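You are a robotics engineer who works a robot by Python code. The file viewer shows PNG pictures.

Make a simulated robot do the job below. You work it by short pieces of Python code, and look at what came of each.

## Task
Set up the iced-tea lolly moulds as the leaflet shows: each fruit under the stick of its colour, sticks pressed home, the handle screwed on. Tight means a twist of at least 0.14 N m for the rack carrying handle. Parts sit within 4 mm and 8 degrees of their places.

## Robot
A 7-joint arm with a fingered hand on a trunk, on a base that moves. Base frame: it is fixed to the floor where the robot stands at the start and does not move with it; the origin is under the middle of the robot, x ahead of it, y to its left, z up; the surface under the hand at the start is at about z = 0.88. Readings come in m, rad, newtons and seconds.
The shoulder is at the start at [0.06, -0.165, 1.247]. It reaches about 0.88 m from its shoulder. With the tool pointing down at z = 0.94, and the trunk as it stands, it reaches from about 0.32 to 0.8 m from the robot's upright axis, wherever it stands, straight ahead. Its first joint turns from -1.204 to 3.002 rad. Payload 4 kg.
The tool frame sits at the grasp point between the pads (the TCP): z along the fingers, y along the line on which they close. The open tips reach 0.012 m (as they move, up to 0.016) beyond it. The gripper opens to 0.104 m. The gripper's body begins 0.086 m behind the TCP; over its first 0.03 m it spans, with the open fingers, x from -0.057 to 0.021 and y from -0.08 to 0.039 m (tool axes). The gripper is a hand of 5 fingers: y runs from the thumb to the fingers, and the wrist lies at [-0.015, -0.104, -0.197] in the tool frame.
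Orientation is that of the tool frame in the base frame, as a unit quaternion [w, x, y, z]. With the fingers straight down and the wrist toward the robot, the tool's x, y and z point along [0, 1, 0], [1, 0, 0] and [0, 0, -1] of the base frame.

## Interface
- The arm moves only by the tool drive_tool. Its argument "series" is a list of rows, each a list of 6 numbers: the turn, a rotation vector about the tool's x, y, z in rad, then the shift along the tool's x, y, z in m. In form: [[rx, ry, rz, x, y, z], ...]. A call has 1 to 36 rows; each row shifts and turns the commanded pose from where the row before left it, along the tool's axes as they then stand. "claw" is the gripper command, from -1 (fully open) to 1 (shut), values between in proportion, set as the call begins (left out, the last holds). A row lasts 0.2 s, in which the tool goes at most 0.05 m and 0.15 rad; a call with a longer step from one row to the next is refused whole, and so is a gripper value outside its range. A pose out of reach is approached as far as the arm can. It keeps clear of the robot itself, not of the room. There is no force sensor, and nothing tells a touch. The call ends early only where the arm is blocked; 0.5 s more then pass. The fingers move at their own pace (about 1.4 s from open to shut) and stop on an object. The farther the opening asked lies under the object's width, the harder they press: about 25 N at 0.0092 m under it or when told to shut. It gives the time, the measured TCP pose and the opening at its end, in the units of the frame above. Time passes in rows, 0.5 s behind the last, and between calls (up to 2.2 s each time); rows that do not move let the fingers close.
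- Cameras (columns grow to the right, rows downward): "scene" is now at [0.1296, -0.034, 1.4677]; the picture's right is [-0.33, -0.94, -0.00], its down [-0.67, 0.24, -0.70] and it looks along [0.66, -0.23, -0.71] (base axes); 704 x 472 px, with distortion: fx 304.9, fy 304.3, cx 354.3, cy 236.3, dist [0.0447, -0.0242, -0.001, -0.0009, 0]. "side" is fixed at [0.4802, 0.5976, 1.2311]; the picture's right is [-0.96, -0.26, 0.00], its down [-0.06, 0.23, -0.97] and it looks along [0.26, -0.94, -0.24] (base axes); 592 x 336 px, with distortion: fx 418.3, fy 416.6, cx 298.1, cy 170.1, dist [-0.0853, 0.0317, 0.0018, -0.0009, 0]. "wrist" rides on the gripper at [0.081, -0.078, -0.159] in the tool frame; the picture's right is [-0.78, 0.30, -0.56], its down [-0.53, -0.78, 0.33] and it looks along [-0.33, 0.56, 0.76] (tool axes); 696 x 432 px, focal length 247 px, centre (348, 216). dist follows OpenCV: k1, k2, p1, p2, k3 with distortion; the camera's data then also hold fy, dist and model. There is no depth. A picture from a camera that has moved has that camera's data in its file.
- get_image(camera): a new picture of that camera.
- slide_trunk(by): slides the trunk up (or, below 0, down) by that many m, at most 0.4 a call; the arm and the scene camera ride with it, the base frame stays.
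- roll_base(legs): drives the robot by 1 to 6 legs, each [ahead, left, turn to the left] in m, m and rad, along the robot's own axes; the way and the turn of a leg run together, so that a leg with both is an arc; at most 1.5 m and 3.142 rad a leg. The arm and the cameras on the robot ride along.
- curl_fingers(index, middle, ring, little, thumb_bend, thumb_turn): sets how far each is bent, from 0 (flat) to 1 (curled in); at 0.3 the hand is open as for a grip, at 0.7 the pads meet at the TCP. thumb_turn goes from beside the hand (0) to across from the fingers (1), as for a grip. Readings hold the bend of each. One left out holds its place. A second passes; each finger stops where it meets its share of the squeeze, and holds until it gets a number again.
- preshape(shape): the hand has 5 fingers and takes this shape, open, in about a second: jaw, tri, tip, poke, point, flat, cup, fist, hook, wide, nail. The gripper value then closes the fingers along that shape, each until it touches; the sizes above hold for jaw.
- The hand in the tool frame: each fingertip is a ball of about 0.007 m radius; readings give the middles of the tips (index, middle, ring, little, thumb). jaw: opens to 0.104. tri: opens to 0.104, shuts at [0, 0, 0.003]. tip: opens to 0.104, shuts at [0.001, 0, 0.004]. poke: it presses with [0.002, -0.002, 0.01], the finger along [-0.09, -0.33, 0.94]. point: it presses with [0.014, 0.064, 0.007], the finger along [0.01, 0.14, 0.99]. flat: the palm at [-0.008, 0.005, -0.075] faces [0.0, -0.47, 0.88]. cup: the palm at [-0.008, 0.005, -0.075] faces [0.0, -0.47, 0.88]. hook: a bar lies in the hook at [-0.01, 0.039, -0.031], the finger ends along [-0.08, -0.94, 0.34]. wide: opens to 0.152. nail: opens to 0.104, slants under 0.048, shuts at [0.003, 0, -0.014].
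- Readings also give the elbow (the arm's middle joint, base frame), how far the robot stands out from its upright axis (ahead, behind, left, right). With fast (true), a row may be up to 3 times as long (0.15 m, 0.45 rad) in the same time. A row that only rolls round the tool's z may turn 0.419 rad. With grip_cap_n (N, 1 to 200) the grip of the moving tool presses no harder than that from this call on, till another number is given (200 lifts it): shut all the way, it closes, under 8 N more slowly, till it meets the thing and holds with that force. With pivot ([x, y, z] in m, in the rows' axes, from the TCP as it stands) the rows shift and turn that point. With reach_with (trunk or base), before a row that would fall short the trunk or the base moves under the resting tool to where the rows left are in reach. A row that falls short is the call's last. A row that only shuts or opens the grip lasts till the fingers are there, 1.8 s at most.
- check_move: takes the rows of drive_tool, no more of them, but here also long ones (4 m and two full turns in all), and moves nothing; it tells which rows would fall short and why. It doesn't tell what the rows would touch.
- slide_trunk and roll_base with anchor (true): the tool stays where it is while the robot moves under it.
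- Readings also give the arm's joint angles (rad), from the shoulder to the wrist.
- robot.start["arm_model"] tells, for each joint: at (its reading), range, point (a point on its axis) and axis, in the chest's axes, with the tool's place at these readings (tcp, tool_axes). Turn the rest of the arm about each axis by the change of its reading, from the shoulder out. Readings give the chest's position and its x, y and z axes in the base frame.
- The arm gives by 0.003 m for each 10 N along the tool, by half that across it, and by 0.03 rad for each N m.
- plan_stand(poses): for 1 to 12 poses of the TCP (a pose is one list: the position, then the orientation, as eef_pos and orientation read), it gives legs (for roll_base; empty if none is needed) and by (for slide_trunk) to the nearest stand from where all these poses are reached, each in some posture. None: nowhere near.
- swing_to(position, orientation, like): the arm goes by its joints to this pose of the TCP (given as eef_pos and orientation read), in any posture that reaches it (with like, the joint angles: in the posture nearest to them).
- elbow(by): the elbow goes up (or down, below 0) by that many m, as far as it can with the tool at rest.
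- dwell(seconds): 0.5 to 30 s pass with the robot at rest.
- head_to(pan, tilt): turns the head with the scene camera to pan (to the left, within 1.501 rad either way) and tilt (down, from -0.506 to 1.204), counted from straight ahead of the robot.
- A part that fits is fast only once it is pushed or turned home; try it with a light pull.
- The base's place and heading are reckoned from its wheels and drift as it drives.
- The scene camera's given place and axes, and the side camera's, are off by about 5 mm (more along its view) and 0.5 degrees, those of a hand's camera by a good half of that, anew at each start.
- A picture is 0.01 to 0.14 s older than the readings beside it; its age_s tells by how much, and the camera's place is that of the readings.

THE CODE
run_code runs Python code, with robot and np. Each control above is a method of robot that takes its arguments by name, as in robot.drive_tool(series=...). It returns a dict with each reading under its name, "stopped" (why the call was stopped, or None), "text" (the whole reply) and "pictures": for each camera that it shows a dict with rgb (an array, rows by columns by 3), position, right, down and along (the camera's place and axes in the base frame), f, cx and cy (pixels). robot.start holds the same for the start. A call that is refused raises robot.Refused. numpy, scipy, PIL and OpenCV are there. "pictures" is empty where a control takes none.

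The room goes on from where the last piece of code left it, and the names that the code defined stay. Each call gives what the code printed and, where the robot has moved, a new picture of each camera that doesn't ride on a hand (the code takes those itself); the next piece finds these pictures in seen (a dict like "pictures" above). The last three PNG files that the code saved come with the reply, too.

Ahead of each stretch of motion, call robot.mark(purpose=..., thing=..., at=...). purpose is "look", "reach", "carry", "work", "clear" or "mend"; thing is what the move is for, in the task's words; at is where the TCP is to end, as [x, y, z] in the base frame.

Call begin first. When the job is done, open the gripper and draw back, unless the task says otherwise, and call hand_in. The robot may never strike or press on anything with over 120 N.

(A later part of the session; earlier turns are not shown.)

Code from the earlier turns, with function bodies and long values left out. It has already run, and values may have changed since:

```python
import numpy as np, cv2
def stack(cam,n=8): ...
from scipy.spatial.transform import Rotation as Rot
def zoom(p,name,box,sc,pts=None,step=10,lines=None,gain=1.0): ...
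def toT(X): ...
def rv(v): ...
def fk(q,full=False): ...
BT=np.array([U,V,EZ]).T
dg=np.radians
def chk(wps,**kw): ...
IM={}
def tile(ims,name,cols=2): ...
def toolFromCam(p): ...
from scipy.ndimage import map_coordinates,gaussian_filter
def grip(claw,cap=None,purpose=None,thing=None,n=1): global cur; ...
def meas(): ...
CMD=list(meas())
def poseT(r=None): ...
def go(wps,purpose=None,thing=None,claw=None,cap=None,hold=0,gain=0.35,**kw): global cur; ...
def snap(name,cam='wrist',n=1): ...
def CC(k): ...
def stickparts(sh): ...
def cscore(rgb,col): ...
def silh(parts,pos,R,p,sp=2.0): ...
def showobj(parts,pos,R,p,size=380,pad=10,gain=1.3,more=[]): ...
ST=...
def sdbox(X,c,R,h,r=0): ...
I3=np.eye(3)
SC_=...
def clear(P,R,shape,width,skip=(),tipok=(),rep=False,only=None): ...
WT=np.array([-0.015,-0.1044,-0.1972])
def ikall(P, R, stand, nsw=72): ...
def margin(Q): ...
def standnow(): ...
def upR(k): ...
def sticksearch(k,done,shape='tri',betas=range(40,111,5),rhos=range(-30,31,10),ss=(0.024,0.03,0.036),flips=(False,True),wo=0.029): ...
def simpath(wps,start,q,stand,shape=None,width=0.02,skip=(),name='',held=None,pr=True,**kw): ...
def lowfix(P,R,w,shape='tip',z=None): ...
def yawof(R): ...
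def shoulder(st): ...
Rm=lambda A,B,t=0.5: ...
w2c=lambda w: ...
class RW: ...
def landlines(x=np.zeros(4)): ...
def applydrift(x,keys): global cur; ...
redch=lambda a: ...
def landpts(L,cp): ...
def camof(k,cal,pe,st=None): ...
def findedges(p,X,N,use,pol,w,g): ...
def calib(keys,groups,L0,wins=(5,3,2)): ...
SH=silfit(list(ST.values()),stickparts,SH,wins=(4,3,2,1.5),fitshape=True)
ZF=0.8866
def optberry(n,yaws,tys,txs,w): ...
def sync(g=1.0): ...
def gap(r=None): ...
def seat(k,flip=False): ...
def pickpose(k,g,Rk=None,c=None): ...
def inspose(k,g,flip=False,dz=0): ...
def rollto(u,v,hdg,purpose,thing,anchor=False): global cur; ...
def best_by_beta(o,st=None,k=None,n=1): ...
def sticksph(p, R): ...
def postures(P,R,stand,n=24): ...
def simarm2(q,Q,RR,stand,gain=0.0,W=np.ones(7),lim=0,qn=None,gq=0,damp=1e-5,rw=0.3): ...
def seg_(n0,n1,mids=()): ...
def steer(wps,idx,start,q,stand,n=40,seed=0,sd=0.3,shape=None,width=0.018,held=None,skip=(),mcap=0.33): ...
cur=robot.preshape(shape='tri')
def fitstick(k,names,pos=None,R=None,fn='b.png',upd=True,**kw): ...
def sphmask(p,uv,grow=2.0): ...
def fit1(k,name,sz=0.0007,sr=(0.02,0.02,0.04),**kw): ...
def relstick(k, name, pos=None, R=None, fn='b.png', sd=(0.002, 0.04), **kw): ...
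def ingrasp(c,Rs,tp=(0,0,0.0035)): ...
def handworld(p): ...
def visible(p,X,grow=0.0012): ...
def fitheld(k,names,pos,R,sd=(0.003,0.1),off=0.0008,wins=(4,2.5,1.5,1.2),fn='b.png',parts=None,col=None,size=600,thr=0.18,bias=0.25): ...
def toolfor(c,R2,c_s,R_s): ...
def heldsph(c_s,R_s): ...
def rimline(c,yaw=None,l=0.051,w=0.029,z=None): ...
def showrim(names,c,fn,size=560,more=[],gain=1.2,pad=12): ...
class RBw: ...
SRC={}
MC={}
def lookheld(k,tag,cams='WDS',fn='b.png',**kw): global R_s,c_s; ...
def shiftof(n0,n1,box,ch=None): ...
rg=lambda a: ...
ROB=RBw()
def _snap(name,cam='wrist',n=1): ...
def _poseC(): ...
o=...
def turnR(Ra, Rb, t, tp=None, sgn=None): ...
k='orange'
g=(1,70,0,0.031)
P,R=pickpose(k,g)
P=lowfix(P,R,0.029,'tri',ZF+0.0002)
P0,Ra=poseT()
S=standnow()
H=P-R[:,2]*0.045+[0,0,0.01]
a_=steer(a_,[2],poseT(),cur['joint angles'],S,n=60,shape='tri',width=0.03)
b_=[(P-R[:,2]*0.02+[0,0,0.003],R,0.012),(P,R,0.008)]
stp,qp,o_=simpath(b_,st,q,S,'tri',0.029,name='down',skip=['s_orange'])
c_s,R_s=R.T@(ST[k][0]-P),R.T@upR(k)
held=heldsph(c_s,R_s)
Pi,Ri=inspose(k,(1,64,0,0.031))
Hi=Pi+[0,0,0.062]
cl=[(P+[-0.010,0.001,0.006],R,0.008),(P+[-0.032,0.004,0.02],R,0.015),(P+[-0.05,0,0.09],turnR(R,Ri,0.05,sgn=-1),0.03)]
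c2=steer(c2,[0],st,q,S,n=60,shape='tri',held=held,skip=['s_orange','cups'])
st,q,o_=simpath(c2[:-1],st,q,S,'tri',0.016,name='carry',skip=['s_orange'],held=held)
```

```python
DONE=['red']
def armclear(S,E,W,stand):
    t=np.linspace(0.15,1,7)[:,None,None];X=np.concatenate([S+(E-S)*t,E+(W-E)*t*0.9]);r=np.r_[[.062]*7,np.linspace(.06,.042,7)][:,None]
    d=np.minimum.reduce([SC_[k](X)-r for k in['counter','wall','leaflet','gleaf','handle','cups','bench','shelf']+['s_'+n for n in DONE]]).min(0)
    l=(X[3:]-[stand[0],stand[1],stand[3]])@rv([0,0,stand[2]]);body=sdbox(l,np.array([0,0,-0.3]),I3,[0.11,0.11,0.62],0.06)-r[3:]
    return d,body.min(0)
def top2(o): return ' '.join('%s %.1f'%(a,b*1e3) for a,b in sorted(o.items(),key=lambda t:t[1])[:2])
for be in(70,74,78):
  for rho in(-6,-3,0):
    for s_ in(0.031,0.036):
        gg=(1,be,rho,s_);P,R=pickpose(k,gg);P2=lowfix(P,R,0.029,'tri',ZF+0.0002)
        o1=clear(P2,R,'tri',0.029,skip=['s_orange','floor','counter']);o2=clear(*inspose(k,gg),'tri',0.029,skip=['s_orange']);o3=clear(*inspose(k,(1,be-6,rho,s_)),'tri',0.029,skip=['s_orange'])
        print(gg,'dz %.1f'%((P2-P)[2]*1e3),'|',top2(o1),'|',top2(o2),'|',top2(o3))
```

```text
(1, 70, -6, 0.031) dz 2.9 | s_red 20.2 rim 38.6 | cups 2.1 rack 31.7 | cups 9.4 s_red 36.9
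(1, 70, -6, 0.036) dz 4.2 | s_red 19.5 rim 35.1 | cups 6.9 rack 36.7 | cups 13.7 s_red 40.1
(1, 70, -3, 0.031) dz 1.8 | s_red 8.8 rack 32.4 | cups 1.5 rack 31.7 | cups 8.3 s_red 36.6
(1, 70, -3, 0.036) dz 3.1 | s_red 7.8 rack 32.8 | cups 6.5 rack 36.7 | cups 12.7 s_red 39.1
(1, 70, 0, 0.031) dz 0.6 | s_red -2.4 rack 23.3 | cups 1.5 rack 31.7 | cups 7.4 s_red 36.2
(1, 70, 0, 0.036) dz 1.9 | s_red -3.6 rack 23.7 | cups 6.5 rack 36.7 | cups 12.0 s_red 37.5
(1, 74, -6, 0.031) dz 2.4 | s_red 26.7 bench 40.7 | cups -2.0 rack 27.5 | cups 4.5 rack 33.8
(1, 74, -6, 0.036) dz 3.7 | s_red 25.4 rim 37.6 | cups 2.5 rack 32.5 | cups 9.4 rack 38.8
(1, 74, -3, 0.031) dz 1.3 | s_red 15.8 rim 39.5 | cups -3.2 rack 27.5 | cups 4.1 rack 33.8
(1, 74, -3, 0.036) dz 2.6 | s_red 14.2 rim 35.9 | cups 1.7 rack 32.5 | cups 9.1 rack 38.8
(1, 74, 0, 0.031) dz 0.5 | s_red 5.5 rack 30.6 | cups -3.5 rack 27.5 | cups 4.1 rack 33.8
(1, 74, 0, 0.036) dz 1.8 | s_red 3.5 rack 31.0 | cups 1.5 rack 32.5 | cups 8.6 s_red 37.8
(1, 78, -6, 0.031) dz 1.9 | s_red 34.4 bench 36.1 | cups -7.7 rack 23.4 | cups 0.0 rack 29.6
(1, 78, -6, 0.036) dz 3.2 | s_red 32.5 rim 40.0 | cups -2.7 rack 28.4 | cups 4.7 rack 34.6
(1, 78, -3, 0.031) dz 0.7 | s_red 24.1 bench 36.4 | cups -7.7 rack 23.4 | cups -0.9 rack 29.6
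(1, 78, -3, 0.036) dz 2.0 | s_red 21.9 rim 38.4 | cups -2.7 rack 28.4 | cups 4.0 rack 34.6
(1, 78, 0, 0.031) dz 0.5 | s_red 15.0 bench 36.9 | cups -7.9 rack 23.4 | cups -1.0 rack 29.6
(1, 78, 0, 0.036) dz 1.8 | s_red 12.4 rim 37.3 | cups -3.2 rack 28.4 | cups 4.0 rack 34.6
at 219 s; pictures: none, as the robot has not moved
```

```python
g=(1,71,-3,0.032);P,R=pickpose(k,g);P=lowfix(P,R,0.029,'tri',ZF+0.0002);H=P-R[:,2]*0.04+[0,0,0.012]
a_=[(P0-Ra[:,2]*0.012+[0,0,0.022],Ra,0.015),(P0+[-0.005,0.02,0.06],turnR(Ra,R,0.06,sgn=1),0.03),(np.array([0.59,0.02,1.06]),rv([0,-0.25,0.05])@turnR(Ra,R,0.5,sgn=1)),(H+[-0.005,-0.005,0.03],turnR(Ra,R,0.95,sgn=1)),(H,R,0.025)]
st,q,o_=simpath(a_,poseT(),cur['joint angles'],S,'tri',0.03,name='reach')
b_=[(P-R[:,2]*0.02+[0,0,0.003],R,0.012),(P,R,0.008)]
stp,qp,o_=simpath(b_,st,q,S,'tri',0.029,name='down',skip=['s_orange']);chk(a_+b_)
go(a_,'reach','orange stick');snap('Waorange');CMD[0],CMD[1]=[v.copy() for v in IM['Waorange']['pose']]
def fitlying(k,names,sz=0.0007,sr=(0.03,0.03,0.05),**kw):
    p2,R2=fitheld(k,names,ST[k][0].copy(),upR(k),sd=(np.array([0.004,0.004,sz]),np.array(sr)),**kw);print('pos',p2,'h',R2[:,2].round(3),'x',R2[:,0].round(3));return p2,R2
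p2,R2=fitlying(k,['Waorange'])
```

```text
reach      rows 27 ikerr 0.0mm jm 0.16 arm 0.078 body 0.127 dq 0.14 q [ 0.01  1.92 -0.91  1.71  0.47  0.6   0.14] E [ 0.34 -0.01  1.35] {'s_red': 6.1, 'cups': 22.0, 's_orange': 39.1}
down       rows 7 ikerr 0.0mm jm 0.66 arm 0.037 body 0.175 dq 0.03 q [-0.11  1.76 -0.74  1.58  0.32  0.57  0.23] E [ 0.36 -0.01  1.3 ] {'floor': 9.4, 's_red': 10.1, 'counter': 13.5}
every row is in reach
fingertips at the last pose, as now bent (base frame): [[0.668, -0.179, 0.893], [0.68, -0.187, 0.903], [0.645, -0.205, 0.96], [0.65, -0.209, 0.972], [0.65, -0.221, 0.896]]
t 225.8 P [0.6605 0.0949 0.9459] w 0.0317 stop None q [0.033, 1.937, -0.923, 1.738, 0.475, 0.576, 0.131] elb [ 0.339 -0.008  1.353]
  err mm [-0.7 -1.2 -0.3] deg [ 0.15  0.   -0.18] rows 27  eef-cam [-1.2 -0.   1.4]
n [92] med 0.26 d [ 0.7  1.  -0. ] [-1.3 -0.4 -1.2] offs [-0. -0.] sd [1.  0.5 0.6 1.4 0.9 0.9]
pos [0.7177 0.0933 0.904 ] h [-0.953  0.135 -0.27 ] x [-0.111 -0.989 -0.103]
at 226 s; pictures: scene, side, b.png
```

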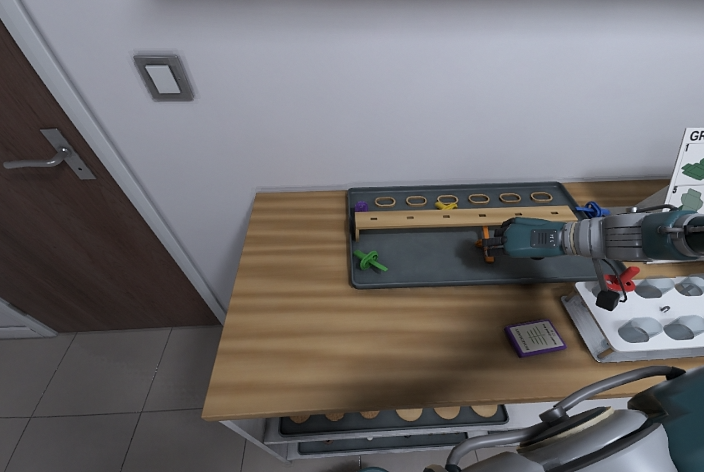

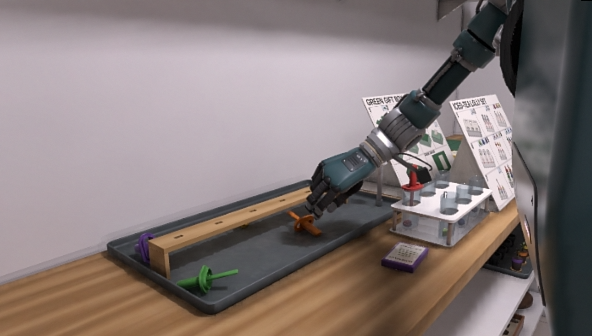

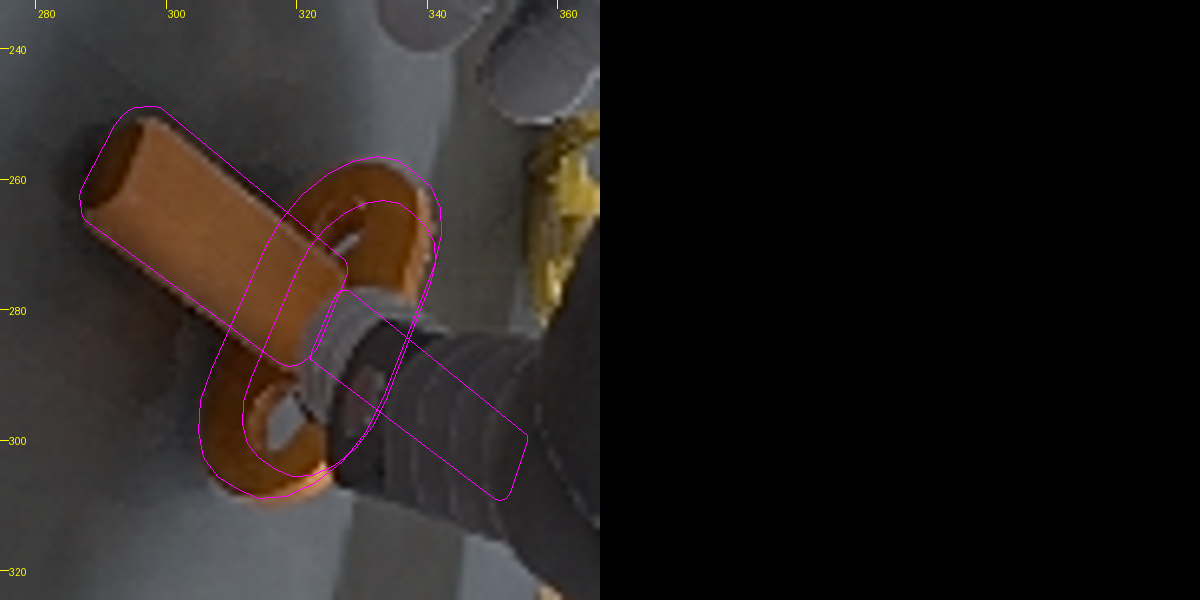

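```python
ST[k][0],ST[k][1]=p2,R2
P,R=pickpose(k,g);P=lowfix(P,R,0.029,'tri',ZF+0.0002);print(P-pickpose(k,g)[0],clear(P,R,'tri',0.029,rep=True,skip=['s_orange']))
b_=[(P-R[:,2]*0.02+[0,0,0.003],R,0.012),(P,R,0.008)]
go(b_,'reach','orange stick',claw=w2c(0.028));snap('Wborange');snap('Dborange','side',2)
Pt,Rt=IM['Wborange']['pose'];p3,R3=fitlying(k,['Wborange']);c_s,R_s=Rt.T@(p3-Pt),Rt.T@R3;ingrasp(c_s,R_s)
zoom(IM['Dborange'],'a.png',(280,110,460,260),5,gain=1.3)
```

```text
[0.     0.     0.0028] {'floor': np.float64(0.2), 'counter': np.float64(4.3), 's_red': np.float64(16.3), 'rim': np.float64(37.2), 'rack': np.float64(40.0)}
t 227.7 P [0.6849 0.0989 0.9014] w 0.0283 stop None q [-0.082, 1.785, -0.764, 1.634, 0.344, 0.499, 0.201] elb [ 0.356 -0.016  1.303]
  err mm [-0.5  1.3 -0. ] deg [0.15 0.18 0.11] rows 7  eef-cam [ 0.5 -0.3  0.8]
n [45] med 0.34 d [-1.7 -1.  -0.2] [-0.3 -0.5 -1.1] offs [-0. -0.] sd [1.6 0.9 0.7 1.6 1.4 0.9]
pos [0.716  0.0923 0.9038] h [-0.948  0.152 -0.279] x [-0.129 -0.987 -0.098]
  tips centre in stick frame mm [-1.8  2.7 30.2]  beta 71.7  h.y 1.0  rho -2.3
at 228 s; pictures: scene, side, b.png, a.png
```

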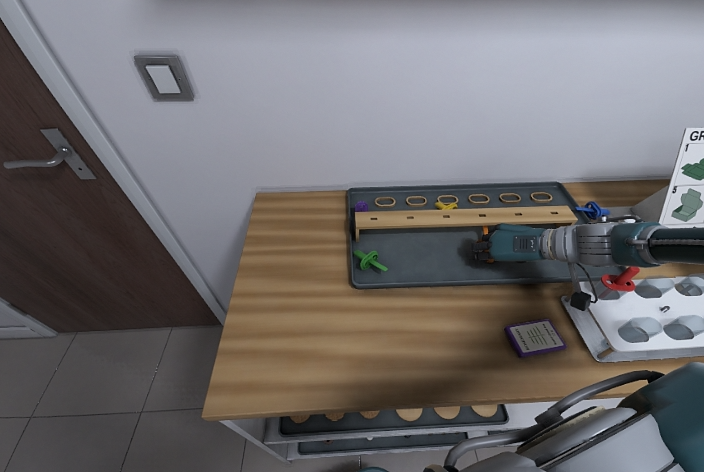

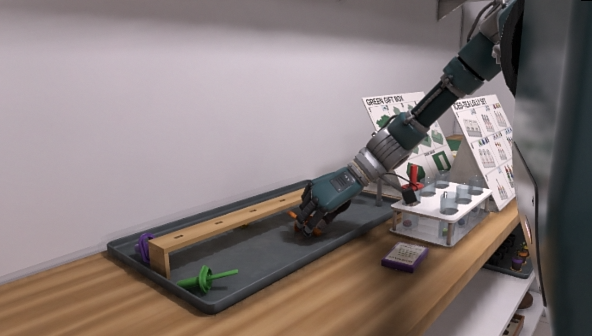

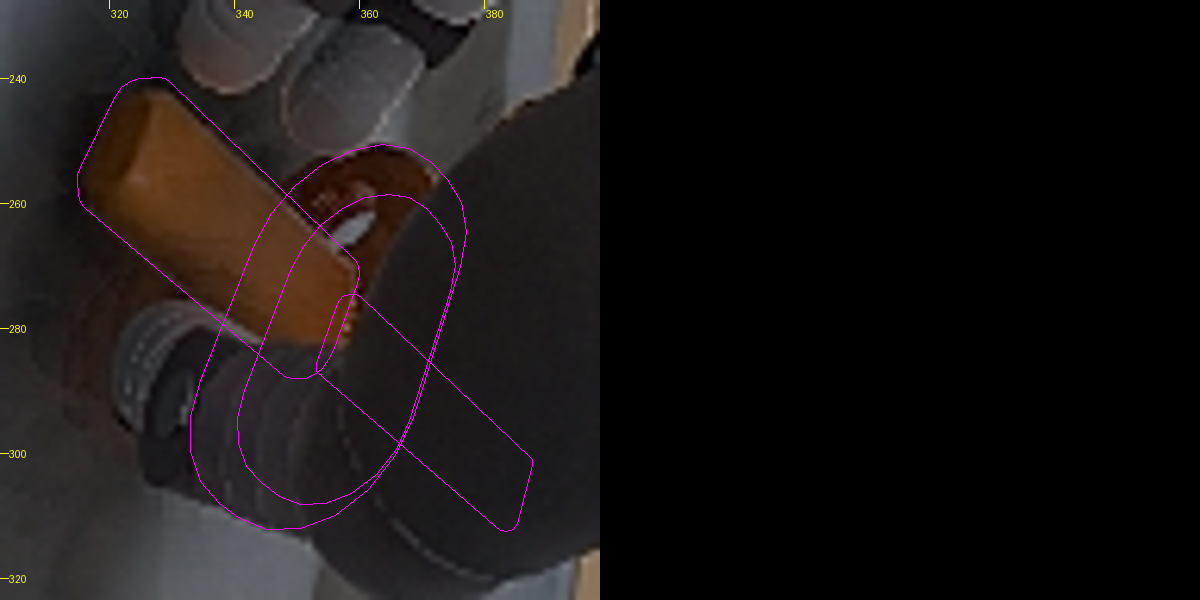

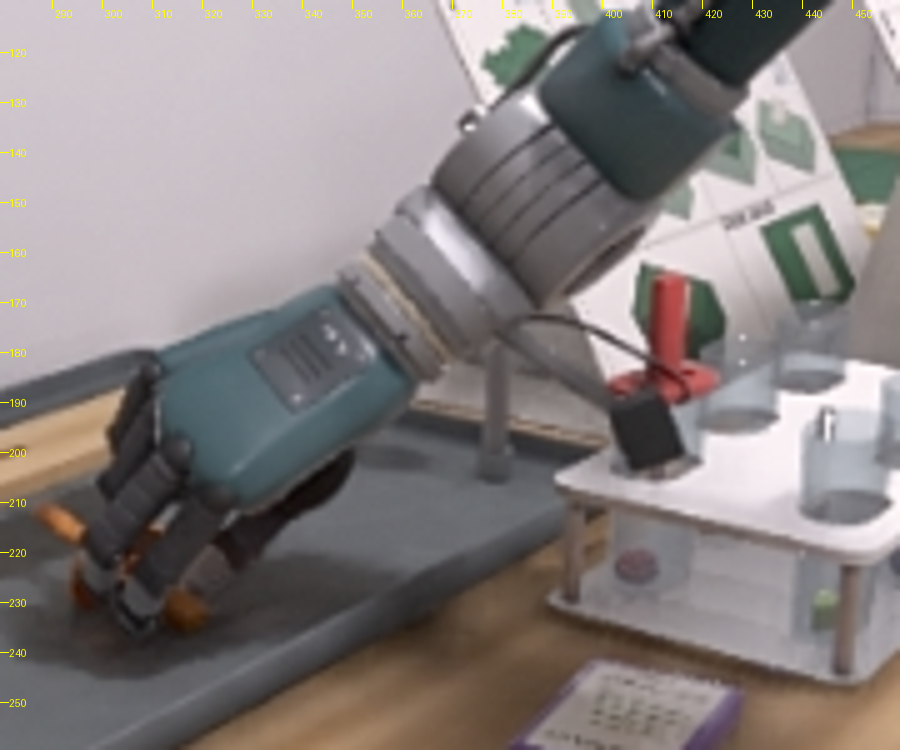

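```python
CMD[0],CMD[1]=Pt.copy(),Rt.copy()
ST[k][0]=0.3*p2+0.7*p3;ST[k][1]=Rm(R2,R3,0.5);g=(1,72,0,0.030)
P,R=pickpose(k,g);P=lowfix(P,R,0.022,'tri',ZF-0.0005);print(P-pickpose(k,g)[0],P-Pt,clear(P,R,'tri',0.029,rep=True,skip=['s_orange']))
go([(P,R,0.004)],'reach','orange stick')
grip(1,8,'reach','orange stick');print(gap())
c_s,R_s=R.T@(ST[k][0]-P),R.T@upR(k);lookheld(k,'g','W',sd=(0.002,0.08))
```

```text
[0.    0.    0.001] [ 0.0012 -0.0018 -0.0015] {'floor': np.float64(-0.1), 'counter': np.float64(4.0), 's_red': np.float64(6.4), 'rack': np.float64(32.9), 'cups': np.float64(34.2)}
t 228.4 P [0.6879 0.0948 0.9008] w 0.0288 stop None q [-0.087, 1.763, -0.763, 1.588, 0.342, 0.565, 0.209] elb [ 0.354 -0.015  1.297]
  err mm [ 1.1 -1.   1.2] deg [-0.16 -0.34  0.25] rows 1  eef-cam [ 1.7 -2.2  0.2]
t 230.1 P [0.6883 0.0962 0.9016] w 0.0119 stop None q [-0.086, 1.763, -0.763, 1.588, 0.344, 0.569, 0.209] elb [ 0.354 -0.015  1.297]
  tips [[0.0083, 0.0127, 0.0046], [-0.0093, 0.0109, 0.0048], [-0.0253, -0.007, -0.0596], [-0.0365, -0.0075, -0.0658], [-0.0003, -0.0156, 0.0037]] [0.65, 0.67, 0.98, 1.0, 0.64, 1.0]
0.014
n [27] med 0.31 d [ 0.4 -1.4 -1.1] [-0.  -0.8 -0.7] offs [-0.  0.] sd [1.7 1.4 1.5 3.8 2.8 2.8]
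  tips centre in stick frame mm [-1.2  2.5 29.9]  beta 72.9  h.y 0.6  rho 0.1
stick - seat [170.8 244.9 -72.1] [-137.9    3.8  101.2] gap 0.014
at 230 s; pictures: scene, side, b.png
```

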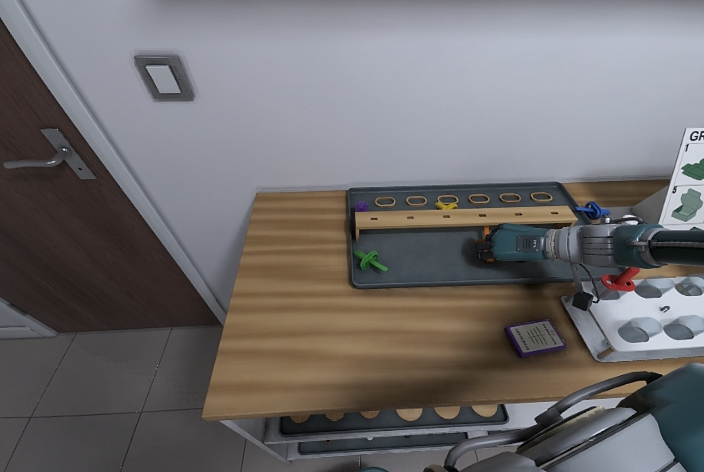

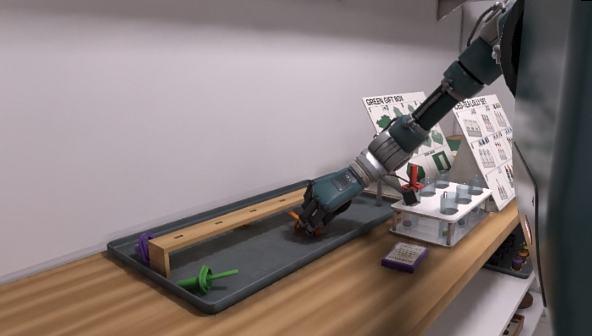

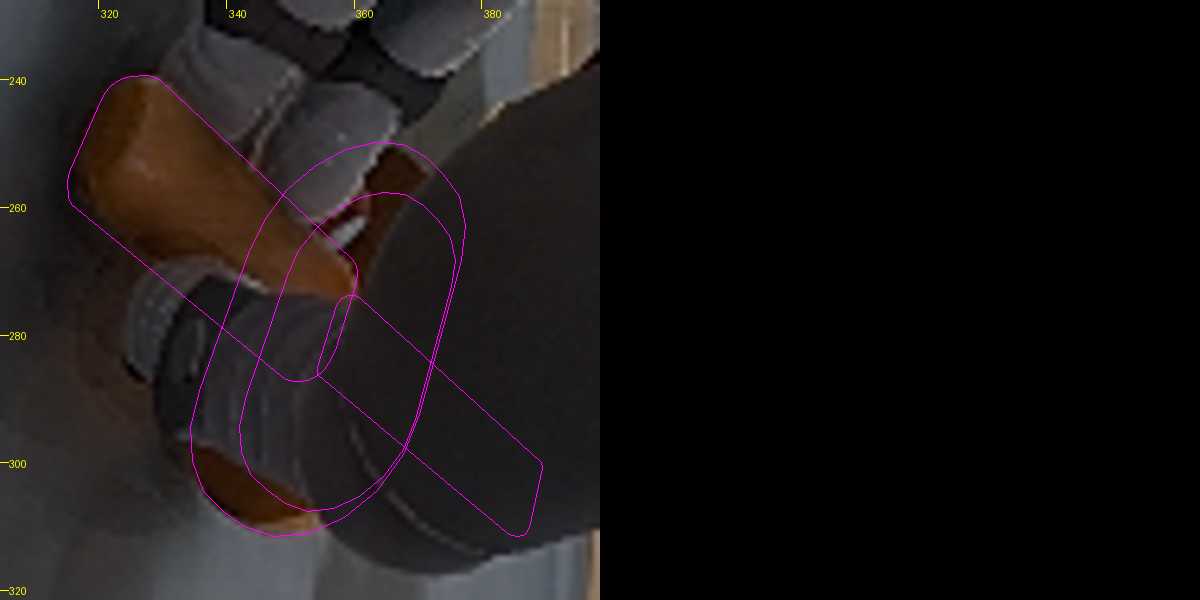

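```python
P,R=poseT();held=heldsph(c_s,R_s)
Pi,Ri=toolfor(*seat(k),c_s,R_s);Hi=Pi+[0,0,0.062]
cl=[(P+[-0.008,0.001,0.007],R,0.008),(P+[-0.03,0.006,0.022],R,0.015),(P+[-0.04,0.004,0.075],turnR(R,Ri,0.04,sgn=-1),0.03)]
st,q,o_=simpath(cl,poseT(),cur['joint angles'],S,'tri',0.016,name='lift',skip=['s_orange','floor','counter'],held=held)
go(cl,'carry','orange stick');print(cur['fingertips']);lookheld(k,'l')
```

```text
lift       rows 6 ikerr 0.0mm jm 0.51 arm 0.035 body 0.165 dq 0.10 q [ 0.04  2.05 -0.96  1.83  0.62  0.55  0.19] E [0.33 0.01 1.39] {'bench': 2.5, 's_red': 6.7, 'rim': 25.5}
t 231.9 P [0.6489 0.1011 0.9761] w 0.0114 stop None q [0.035, 2.066, -0.948, 1.857, 0.641, 0.524, 0.164] elb [0.332 0.009 1.395]
  err mm [ 1.5  0.2 -1. ] deg [-0.23  0.04 -0.17] rows 6  eef-cam [0.5 0.9 2.8]
[[0.0083, 0.0137, 0.0038], [-0.0093, 0.0109, 0.0048], [-0.0251, -0.0031, -0.0653], [-0.037, -0.0062, -0.071], [-0.0003, -0.0156, 0.0037]]
n [33, 17, 15] med 0.37 d [ 0.1 -0.3  0.4] [-2.6  1.2 -0.4] offs [-0.   0.  -0.  -0.4 -0.2  0.3] sd [0.9 1.3 1.7 4.5 2.4 2.5]
  tips centre in stick frame mm [-1.4  2.  30.2]  beta 72.5  h.y 0.4  rho 3.0
stick - seat [131.1 245.1   0.3] [-131.2   15.   104.9] gap 0.015
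at 232 s; pictures: scene, side, b.png
```

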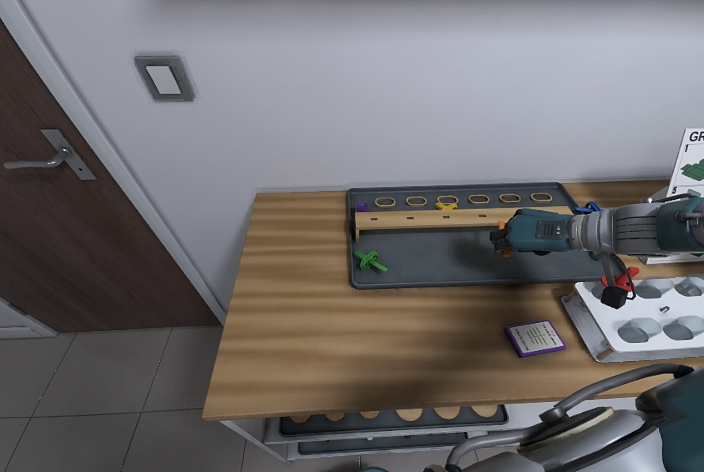

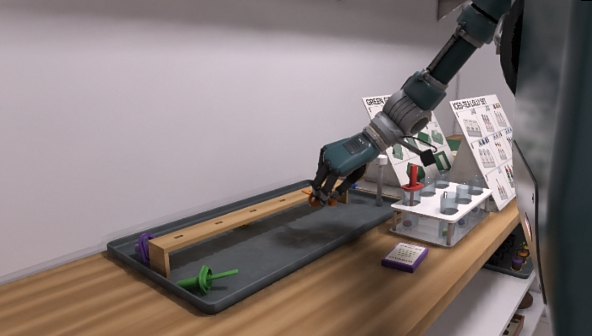

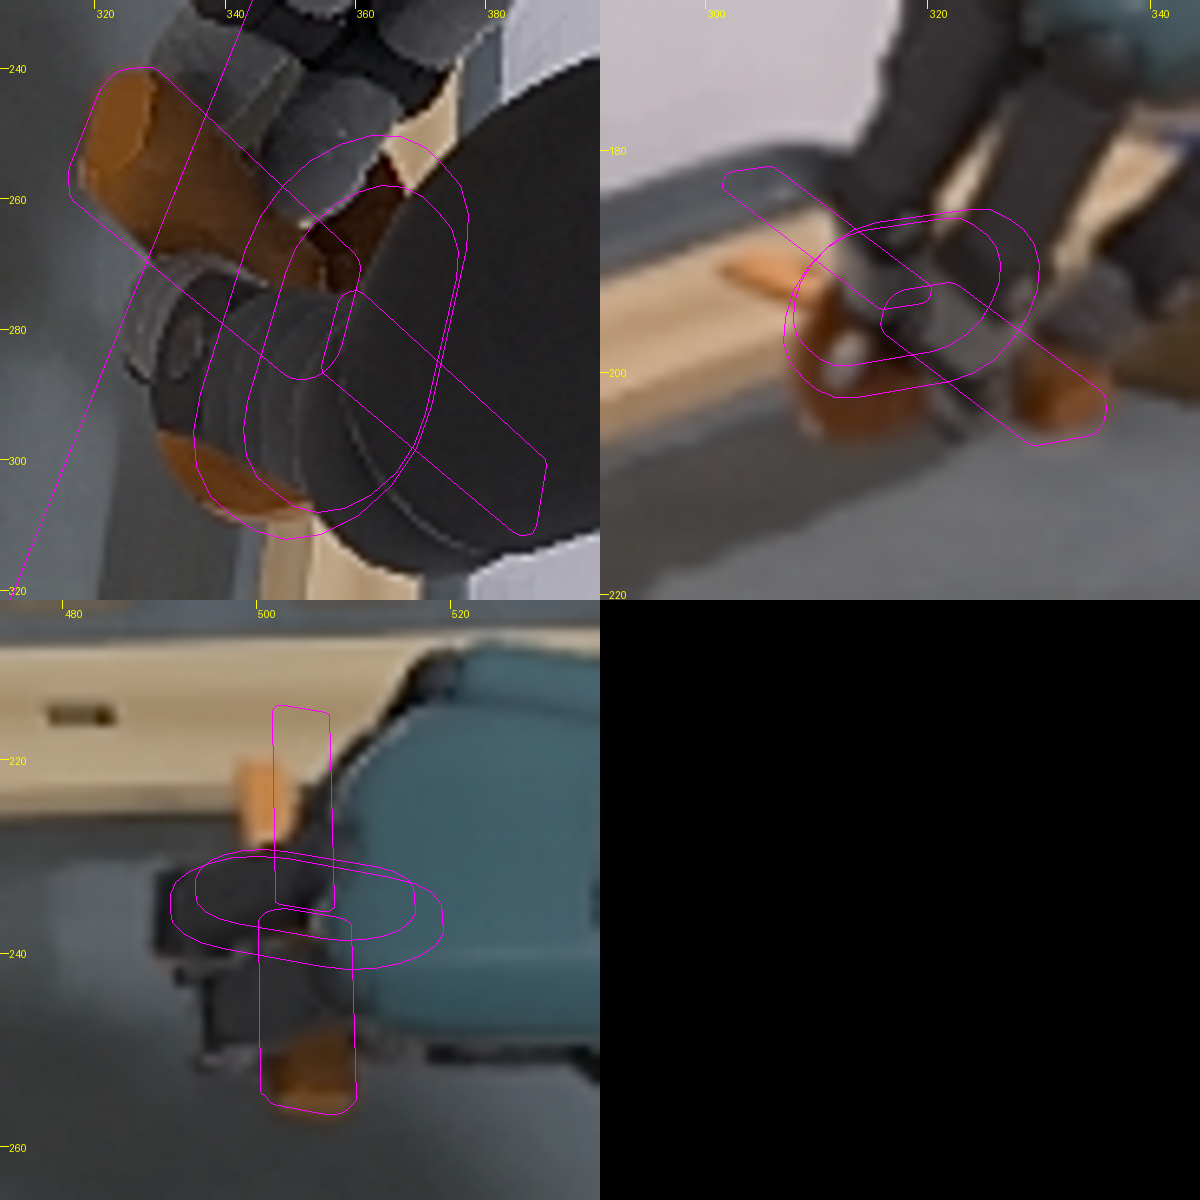

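```python
def edgescore(k,cams,G,pos,R,parts=None):
    parts=parts or stickparts(SH);Vv=np.vstack(parts);offs=np.cumsum([0]+[len(v) for v in parts]);tot=0
    for p,g_ in zip(cams,G):
        Sx=silh(parts,pos,R,p,1.5 if p['cam']=='wrist' else 1.0);kk=Sx[:,0].astype(int);Xl=Vv[offs[kk]+Sx[:,1].astype(int)]*(1-Sx[:,3:4])+Vv[offs[kk]+Sx[:,2].astype(int)]*Sx[:,3:4]
        uv=Sx[:,4:6];n2=Sx[:,6:8];use=visible(p,Xl@R.T+pos);smp=lambda q:map_coordinates(g_,[q[...,1],q[...,0]],order=1,mode='nearest')
        tot+=(smp(uv-1.3*n2)-smp(uv+1.3*n2))[use].sum()
    return tot
def refit(k,ns,c_s,R_s,betas=(4,0,-4,-8,-12,-16,-22),fn='b.png',more=[]):
    Pt,Rt=IM[ns[0]]['pose'];cams=[CC(n) for n in ns];G=[cscore(p['rgb'],ST[k][2]) for p in cams];tp=np.array([0,0,0.0035]);res=[]
    for b in betas:
        for dz in(0,0.002):
            Q=rv([0,dg(-b),0]);c,R=tp+Q@(c_s-tp)+[0,0,dz],Q@R_s;res.append((edgescore(k,cams,G,Pt+Rt@c,Rt@R),b,dz,c,R))
    res.sort(key=lambda t:-t[0]);out=[]
    for r in res[:3]:
        p2,R2=fitheld(k,ns,Pt+Rt@r[3],Rt@r[4],fn=None);out.append((edgescore(k,cams,G,p2,R2),p2,R2));print('   start',r[1:3],round(r[0],1),'->',round(out[-1][0],1))
    _,p2,R2=max(out,key=lambda t:t[0]);ingrasp(Rt.T@(p2-Pt),Rt.T@R2)
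    if fn: tile([showobj(stickparts(SH),p2,R2,p,size=600,pad=10,more=more) for p in cams],fn)
    return Rt.T@(p2-Pt),Rt.T@R2
c_s,R_s=refit(k,['Wlorange','Dlorange','Slorange'],c_s,R_s,betas=(0,4,8,12,16,-4,-8,-12,-16))
```

```text
n [33, 59, 29] med 0.23 d [-3.7  0.7  1.5] [-7.7  2.1  0.7] offs [-0.  -0.   0.2 -0.7 -0.2  0.2] sd [0.8 0.5 0.6 2.4 0.7 0.7]
   start (-12, 0.002) 55.8 -> 62.8
n [31, 59, 29] med 0.24 d [-2.8  0.7 -0.1] [-7.9  2.1  0.8] offs [-0.  -0.   0.1 -0.6 -0.2  0.2] sd [0.8 0.6 0.7 2.5 0.8 0.9]
   start (-12, 0) 53.3 -> 62.7
n [33, 59, 28] med 0.23 d [-3.7  1.1 -0.3] [-6.7  5.7  1.1] offs [-0.  -0.   0.2 -0.6 -0.2  0.2] sd [0.8 0.5 0.6 2.5 0.8 0.7]
   start (-8, 0.002) 51.1 -> 61.8
  tips centre in stick frame mm [-1.5  2.3 27.4]  beta 60.3  h.y -0.3  rho 11.0
at 232 s; pictures: b.png
```

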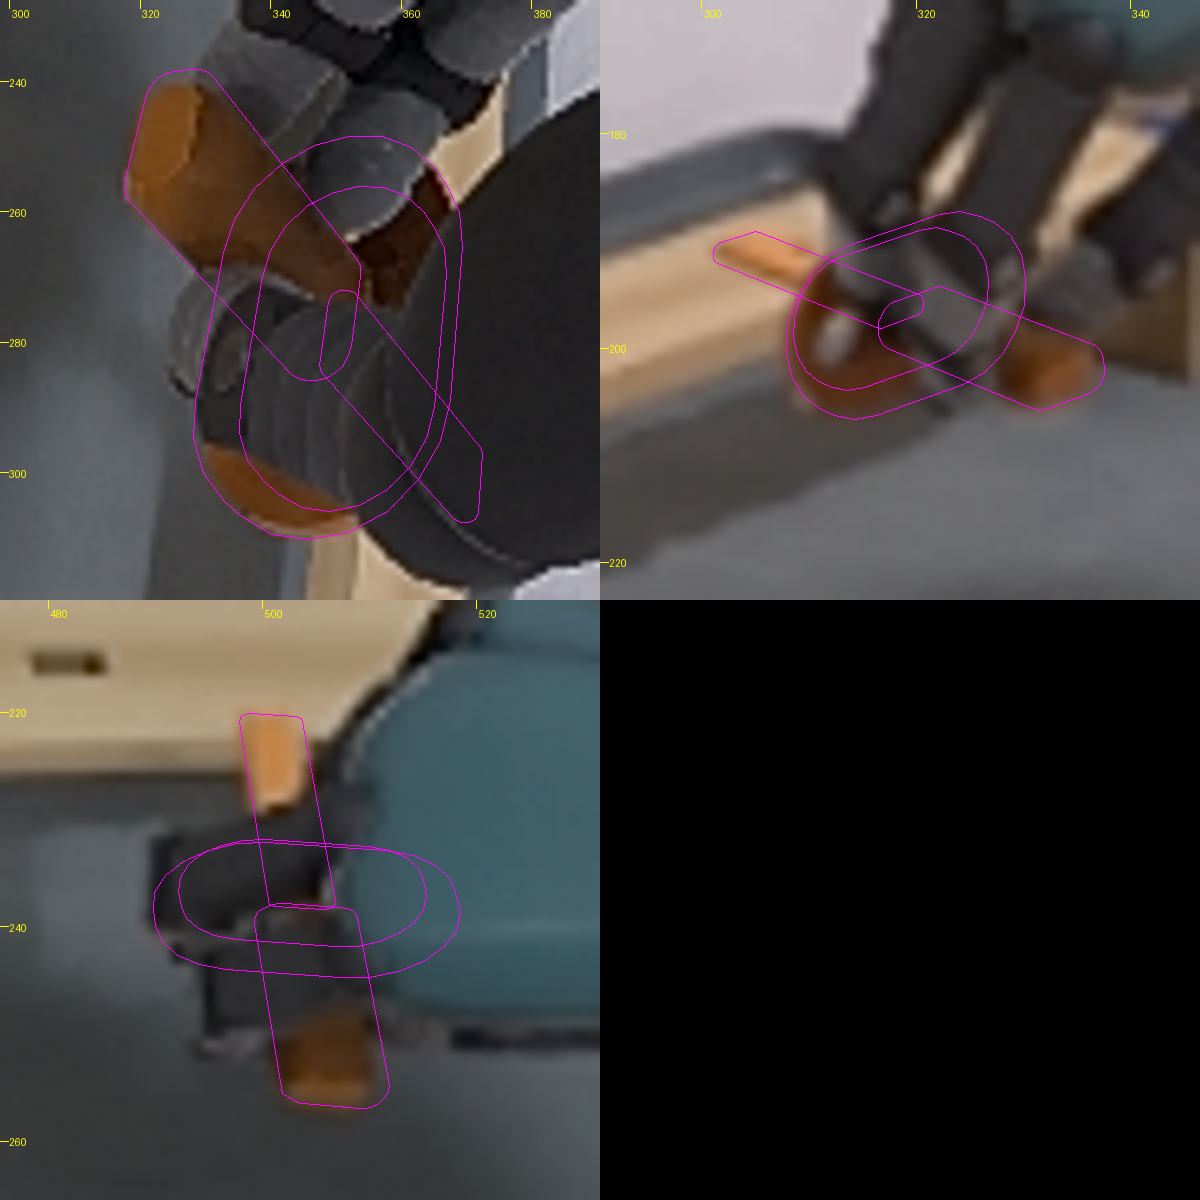

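```python
def turnin(c_s,R_s,b):
    Q=rv([0,dg(-b),0]);tp=np.array([0,0,0.0035]);return tp+Q@(c_s-tp),Q@R_s
c_a,R_a=turnin(c_s,R_s,-3);ingrasp(c_a,R_a)
held=heldsph(c_a,R_a);Pi,Ri=toolfor(*seat(k),c_a,R_a);Hi=Pi+[0,0,0.063];P0,Ra=poseT()
print(clear(Pi,Ri,'tri',0.029,rep=True,skip=['s_orange']))
c2=[(np.array([0.60,0.0,1.10]),rv([0.3,-0.35,0.1])@turnR(Ra,Ri,0.48,sgn=-1)),(Hi+[0.012,0.016,0.022],turnR(Ra,Ri,0.92,sgn=-1)),(Hi,Ri,0.02),(Pi,Ri,0.012)]
c2=steer(c2,[0],poseT(),cur['joint angles'],S,n=45,sd=0.2,shape='tri',held=held,skip=['s_orange','cups'])
st,q,o_=simpath(c2[:-1],poseT(),cur['joint angles'],S,'tri',0.016,name='carry',skip=['s_orange'],held=held)
st,q,o2=simpath(c2[-1:],st,q,S,'tri',0.016,name='ins',skip=['s_orange']);chk(c2)
```

```text
tips centre in stick frame mm [-1.5  2.3 27.4]  beta 57.3  h.y -0.3  rho 11.0
{'cups': np.float64(9.6), 's_red': np.float64(33.1), 'rack': np.float64(42.0), 'handle': np.float64(99.6), 'counter': np.float64(104.0)}
steer [0.03 0.23 0.05] 0.96
carry      rows 27 ikerr 25.2mm jm 0.02 arm 0.122 body 0.124 dq 0.18 q [-0.16  2.35 -1.35  2.09  2.84  0.88  1.27] E [0.35 0.07 1.47] {'cups': 11.2, 's_red': 17.3, 'bench': 29.3}
ins        rows 7 ikerr 32.7mm jm 0.02 arm 0.128 body 0.138 dq 0.05 q [-0.38  2.19 -1.23  2.02  2.84  1.02  1.35] E [0.39 0.05 1.41] {'cups': 9.6, 's_red': 36.5, 'rack': 42.0}
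every row is in reach
fingertips at the last pose, as now bent (base frame): [[0.424, -0.383, 1.011], [0.417, -0.376, 0.996], [0.372, -0.325, 1.02], [0.365, -0.317, 1.013], [0.436, -0.357, 1.004]]
at 232 s; pictures: scene, side
```

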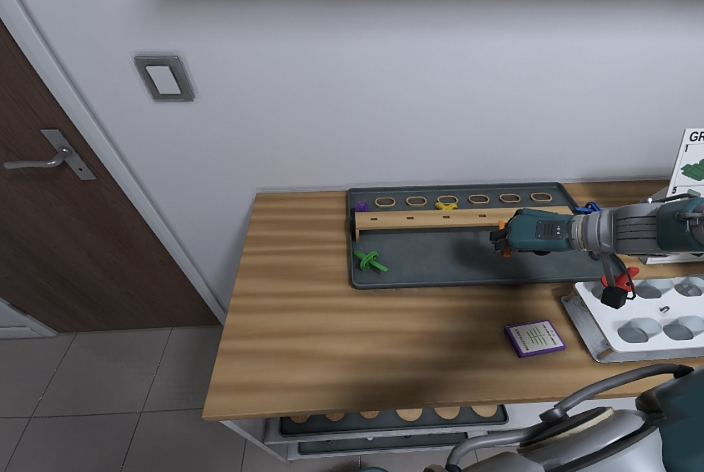

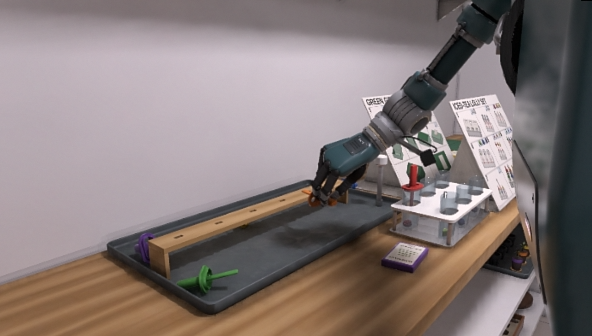

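```python
def postures(P,R,stand,n=24,mmin=0.0):
    d,Q,E=ikall(P,R,stand,n);Sh=shoulder(stand);a,b=armclear(Sh,E,P+R@WT,stand);m=margin(Q)
    for i in np.lexsort((E[:,0],Q[:,5]>0)):
        if m[i]>mmin and a[i]>0 and b[i]>0 and Q[i,2]<0.3: print(Q[i].round(2),'m %.2f arm %.3f body %.3f'%(m[i],a[i],b[i]),E[i].round(2))
postures(Pi,Ri,S,36,-0.05);print(o_[::2,:7].round(2))
```

```text
[ 2.09  2.55 -2.08  2.02  0.14 -0.9   2.36] m 0.01 arm 0.115 body 0.106 [0.08 0.04 1.1 ]
[ 1.94  2.48 -2.09  2.02  0.1  -0.89  2.55] m 0.09 arm 0.118 body 0.117 [0.08 0.02 1.14]
[ 1.78  2.41 -2.08  2.02  0.06 -0.87  2.74] m 0.16 arm 0.121 body 0.127 [0.08 0.   1.19]
[ 1.6   2.34 -2.06  2.02  0.02 -0.87  2.94] m 0.06 arm 0.123 body 0.136 [ 0.1  -0.01  1.23]
[ 1.2   2.22 -1.95  2.02 -0.06 -0.87 -2.94] m 0.06 arm 0.127 body 0.150 [ 0.15 -0.02  1.31]
[ 0.97  2.17 -1.86  2.02 -0.1  -0.89 -2.75] m 0.26 arm 0.129 body 0.155 [ 0.18 -0.02  1.34]
[ 0.71  2.14 -1.75  2.02 -0.14 -0.9  -2.55] m 0.43 arm 0.129 body 0.159 [ 0.22 -0.02  1.37]
[ 0.44  2.12 -1.62  2.02 -0.17 -0.93 -2.36] m 0.45 arm 0.130 body 0.160 [ 0.26 -0.01  1.39]
[ 0.17  2.12 -1.48  2.02 -0.19 -0.95 -2.18] m 0.44 arm 0.130 body 0.160 [0.3  0.01 1.41]
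[-0.1   2.14 -1.36  2.02 -0.21 -0.98 -2.  ] m 0.42 arm 0.129 body 0.159 [0.34 0.02 1.41]
[-0.35  2.18 -1.25  2.02 -0.22 -1.02 -1.82] m 0.38 arm 0.128 body 0.158 [0.39 0.04 1.41]
[-0.57  2.23 -1.17  2.02 -0.22 -1.05 -1.65] m 0.33 arm 0.126 body 0.158 [0.43 0.07 1.41]
[-0.78  2.3  -1.11  2.02 -0.21 -1.08 -1.48] m 0.27 arm 0.124 body 0.159 [0.46 0.09 1.39]
[-0.96  2.36 -1.07  2.02 -0.2  -1.11 -1.31] m 0.19 arm 0.122 body 0.159 [0.5  0.12 1.37]
[-1.13  2.43 -1.06  2.02 -0.19 -1.14 -1.15] m 0.02 arm 0.119 body 0.160 [0.52 0.14 1.34]
[[ 0.02  2.08 -0.96  1.83  0.66  0.57  0.22]
 [ 0.02  2.17 -1.    1.83  0.77  0.66  0.42]
 [ 0.01  2.24 -1.05  1.81  0.86  0.74  0.64]
 [-0.01  2.31 -1.1   1.79  0.93  0.82  0.86]
 [-0.04  2.35 -1.16  1.77  0.99  0.89  1.09]
 [-0.07  2.38 -1.21  1.73  1.04  0.95  1.32]
 [-0.11  2.38 -1.27  1.7   1.08  1.    1.55]
 [-0.04  2.39 -1.36  1.78  1.24  0.91  1.56]
 [ 0.04  2.4  -1.43  1.85  1.44  0.81  1.53]
 [ 0.11  2.41 -1.48  1.92  1.69  0.71  1.46]
 [ 0.13  2.41 -1.49  1.97  2.    0.65  1.36]
 [ 0.07  2.42 -1.47  2.02  2.35  0.65  1.28]
 [-0.04  2.41 -1.42  2.07  2.69  0.72  1.24]
 [-0.16  2.35 -1.35  2.09  2.84  0.88  1.27]]
at 232 s; pictures: none, as the robot has not moved
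```

```python
for dz in(0.05,0.1,0.15):
    print('dz',dz);S2=S+[0,0,0,dz];d,Q,E=ikall(Pi,Ri,S2,36);m=margin(Q);ok=(Q[:,5]>0)&(Q[:,2]<0.3)&(m>0.05)&(Q[:,0]<1.3)
    for i in np.where(ok)[0][np.argsort(E[ok,0])]: print(Q[i].round(2),round(m[i],2),E[i].round(2))
# the other way round, by joint interpolation
def jointway(q0,q1,stand,ts):
    Cq=rv([0,0,stand[2]]);c0=np.array([stand[0],stand[1],stand[3]]);out=[]
    for t in ts:
        p,r=fk(np.array(q0)*(1-t)+np.array(q1)*t)[:2];out.append((Cq@p+c0,Cq@r))
    return out
for P_,R_ in jointway(cur['joint angles'],[0.3,2.25,-1.5,2.08,-0.18,-0.85,-2.25],S,np.linspace(0,1,7)): print(P_.round(3),'h',(R_@R_a[:,2]).round(2),'z',R_[:,2].round(2),round(yawof(R_)))
```

```text
dz 0.05
dz 0.1
dz 0.15
[0.646 0.105 0.978] h [-0.97  0.23  0.04] z [ 0.51 -0.05 -0.86] 76
[0.632 0.037 0.96 ] h [-0.99 -0.04 -0.13] z [ 0.65 -0.3  -0.7 ] 89
[ 0.617 -0.024  0.963] h [-0.92 -0.38 -0.08] z [ 0.79 -0.38 -0.49] 106
[ 0.603 -0.072  0.981] h [-0.76 -0.62  0.18] z [ 0.89 -0.31 -0.34] 159
[ 0.588 -0.107  1.004] h [-0.53 -0.65  0.55] z [ 0.93 -0.19 -0.31] -132
[ 0.57  -0.131  1.029] h [-0.27 -0.42  0.87] z [ 0.91 -0.1  -0.39] -111
[ 0.549 -0.149  1.055] h [-0.03 -0.02  1.  ] z [ 0.85 -0.13 -0.52] -100
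at 232 s; pictures: none, as the robot has not moved
```

```python
def viajoints(q0,q1,Rend,poss,ts,stand,steps=None):
    jw=jointway(q0,q1,stand,list(ts)+[1,0]);Ee=Rot.from_matrix(Rend@jw[-2][1].T).as_rotvec()
    return [(np.array(P_),rv(Ee*t)@jw[i][1],*([steps[i]] if steps and steps[i] else [])) for i,(P_,t) in enumerate(zip(poss,ts))]
def pickq(P,R,stand,neg6,qref):
    d,Q,E=ikall(P,R,stand,72);m=np.minimum(margin(Q),0.4);ok=((Q[:,5]<0)==neg6)&(Q[:,2]<0.5);c=m-0.12*np.linalg.norm((Q-qref)[:,:4],axis=1)-0.02*np.abs(Q-qref)[:,4:].sum(1)-9*~ok;return Q[np.argmax(c)]
q1=pickq(Hi,Ri,S,True,np.array(cur['joint angles']));print(q1)
ts=[0.15,0.33,0.5,0.67,0.85]
poss=[(0.638,0.09,1.03),(0.622,0.05,1.075),(0.605,-0.005,1.10),(0.588,-0.065,1.11),(0.565,-0.125,1.10)]
c2=viajoints(cur['joint angles'],q1,Ri,poss,ts,S)+[(Hi,Ri,0.025)]
st,q,o_=simpath(c2,poseT(),cur['joint angles'],S,'tri',0.016,name='carry',skip=['s_orange'],held=held);print(o_[::2,[0,1,2,3,4,5,6,8,9,10]].round(2))
st,q,o2=simpath([(Pi,Ri,0.012)],st,q,S,'tri',0.016,name='ins',skip=['s_orange']);chk(c2+[(Pi,Ri)])
for dq in(-0.15,0.15):
    simpath(c2,poseT(),np.array(cur['joint angles'])+dq*np.array([1,0,-0.8,0,0.5,0,-0.7]),S,name='pert')
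```

```text
[ 0.2111  2.3072 -1.4579  2.0936 -0.1398 -0.8318 -2.2237]
carry      rows 27 ikerr 62.1mm jm 0.02 arm 0.130 body 0.105 dq 0.11 q [-0.55  2.42 -1.27  2.09 -0.3  -0.96 -1.5 ] E [0.43 0.11 1.45] {'cups': 11.2, 'bench': 29.8, 's_red': 36.0}
[[ 0.03  2.09 -0.94  1.86  0.62  0.51  0.15  0.48  0.13  0.16]
 [ 0.04  2.22 -0.91  1.97  0.55  0.39  0.07  0.35  0.18  0.15]
 [ 0.04  2.33 -0.89  2.06  0.47  0.28 -0.02  0.24  0.21  0.14]
 [ 0.02  2.43 -0.89  2.11  0.38  0.22 -0.11  0.13  0.24  0.12]
 [ 0.02  2.51 -0.91  2.15  0.28  0.15 -0.21  0.06  0.25  0.11]
 [-0.    2.55 -0.94  2.17  0.16  0.09 -0.32  0.02  0.26  0.1 ]
 [-0.02  2.55 -0.99  2.19  0.03  0.01 -0.43  0.02  0.25  0.11]
 [-0.05  2.55 -1.05  2.2  -0.07 -0.07 -0.57  0.02  0.24  0.11]
 [-0.08  2.55 -1.11  2.19 -0.15 -0.18 -0.74  0.02  0.24  0.11]
 [-0.12  2.55 -1.17  2.17 -0.2  -0.3  -0.93  0.02  0.23  0.11]
 [-0.18  2.55 -1.23  2.15 -0.26 -0.43 -1.1   0.02  0.23  0.11]
 [-0.28  2.53 -1.28  2.13 -0.33 -0.6  -1.23  0.03  0.22  0.11]
 [-0.43  2.48 -1.29  2.11 -0.33 -0.8  -1.37  0.08  0.2   0.13]
 [-0.55  2.42 -1.27  2.09 -0.3  -0.96 -1.5   0.14  0.18  0.14]]
ins        rows 7 ikerr 0.0mm jm 0.16 arm 0.126 body 0.140 dq 0.03 q [-0.64  2.25 -1.14  2.02 -0.22 -1.06 -1.6 ] E [0.44 0.07 1.4 ] {'cups': 9.6, 's_red': 36.5, 'rack': 42.0}
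would fall short: row 28, 29 (row 28: joint 2, 5 at its end (1 is at the shoulder); short by 0.014 m and 0.017 rad; another posture of the arm reaches the last pose; with reach_with the robot looks for a place from which the rows are in reach)
fingertips at the last pose, as now bent (base frame): [[0.424, -0.384, 1.011], [0.418, -0.376, 0.996], [0.372, -0.325, 1.02], [0.365, -0.317, 1.012], [0.436, -0.358, 1.004]]
pert       rows 27 ikerr 62.6mm jm 0.02 arm 0.130 body 0.105 dq 0.15 q [-0.56  2.42 -1.27  2.09 -0.3  -0.97 -1.49] E [0.43 0.11 1.45] {}
pert       rows 27 ikerr 62.5mm jm 0.02 arm 0.130 body 0.105 dq 0.15 q [-0.55  2.42 -1.27  2.09 -0.3  -0.97 -1.49] E [0.43 0.11 1.45] {}
at 232 s; pictures: scene, side
```

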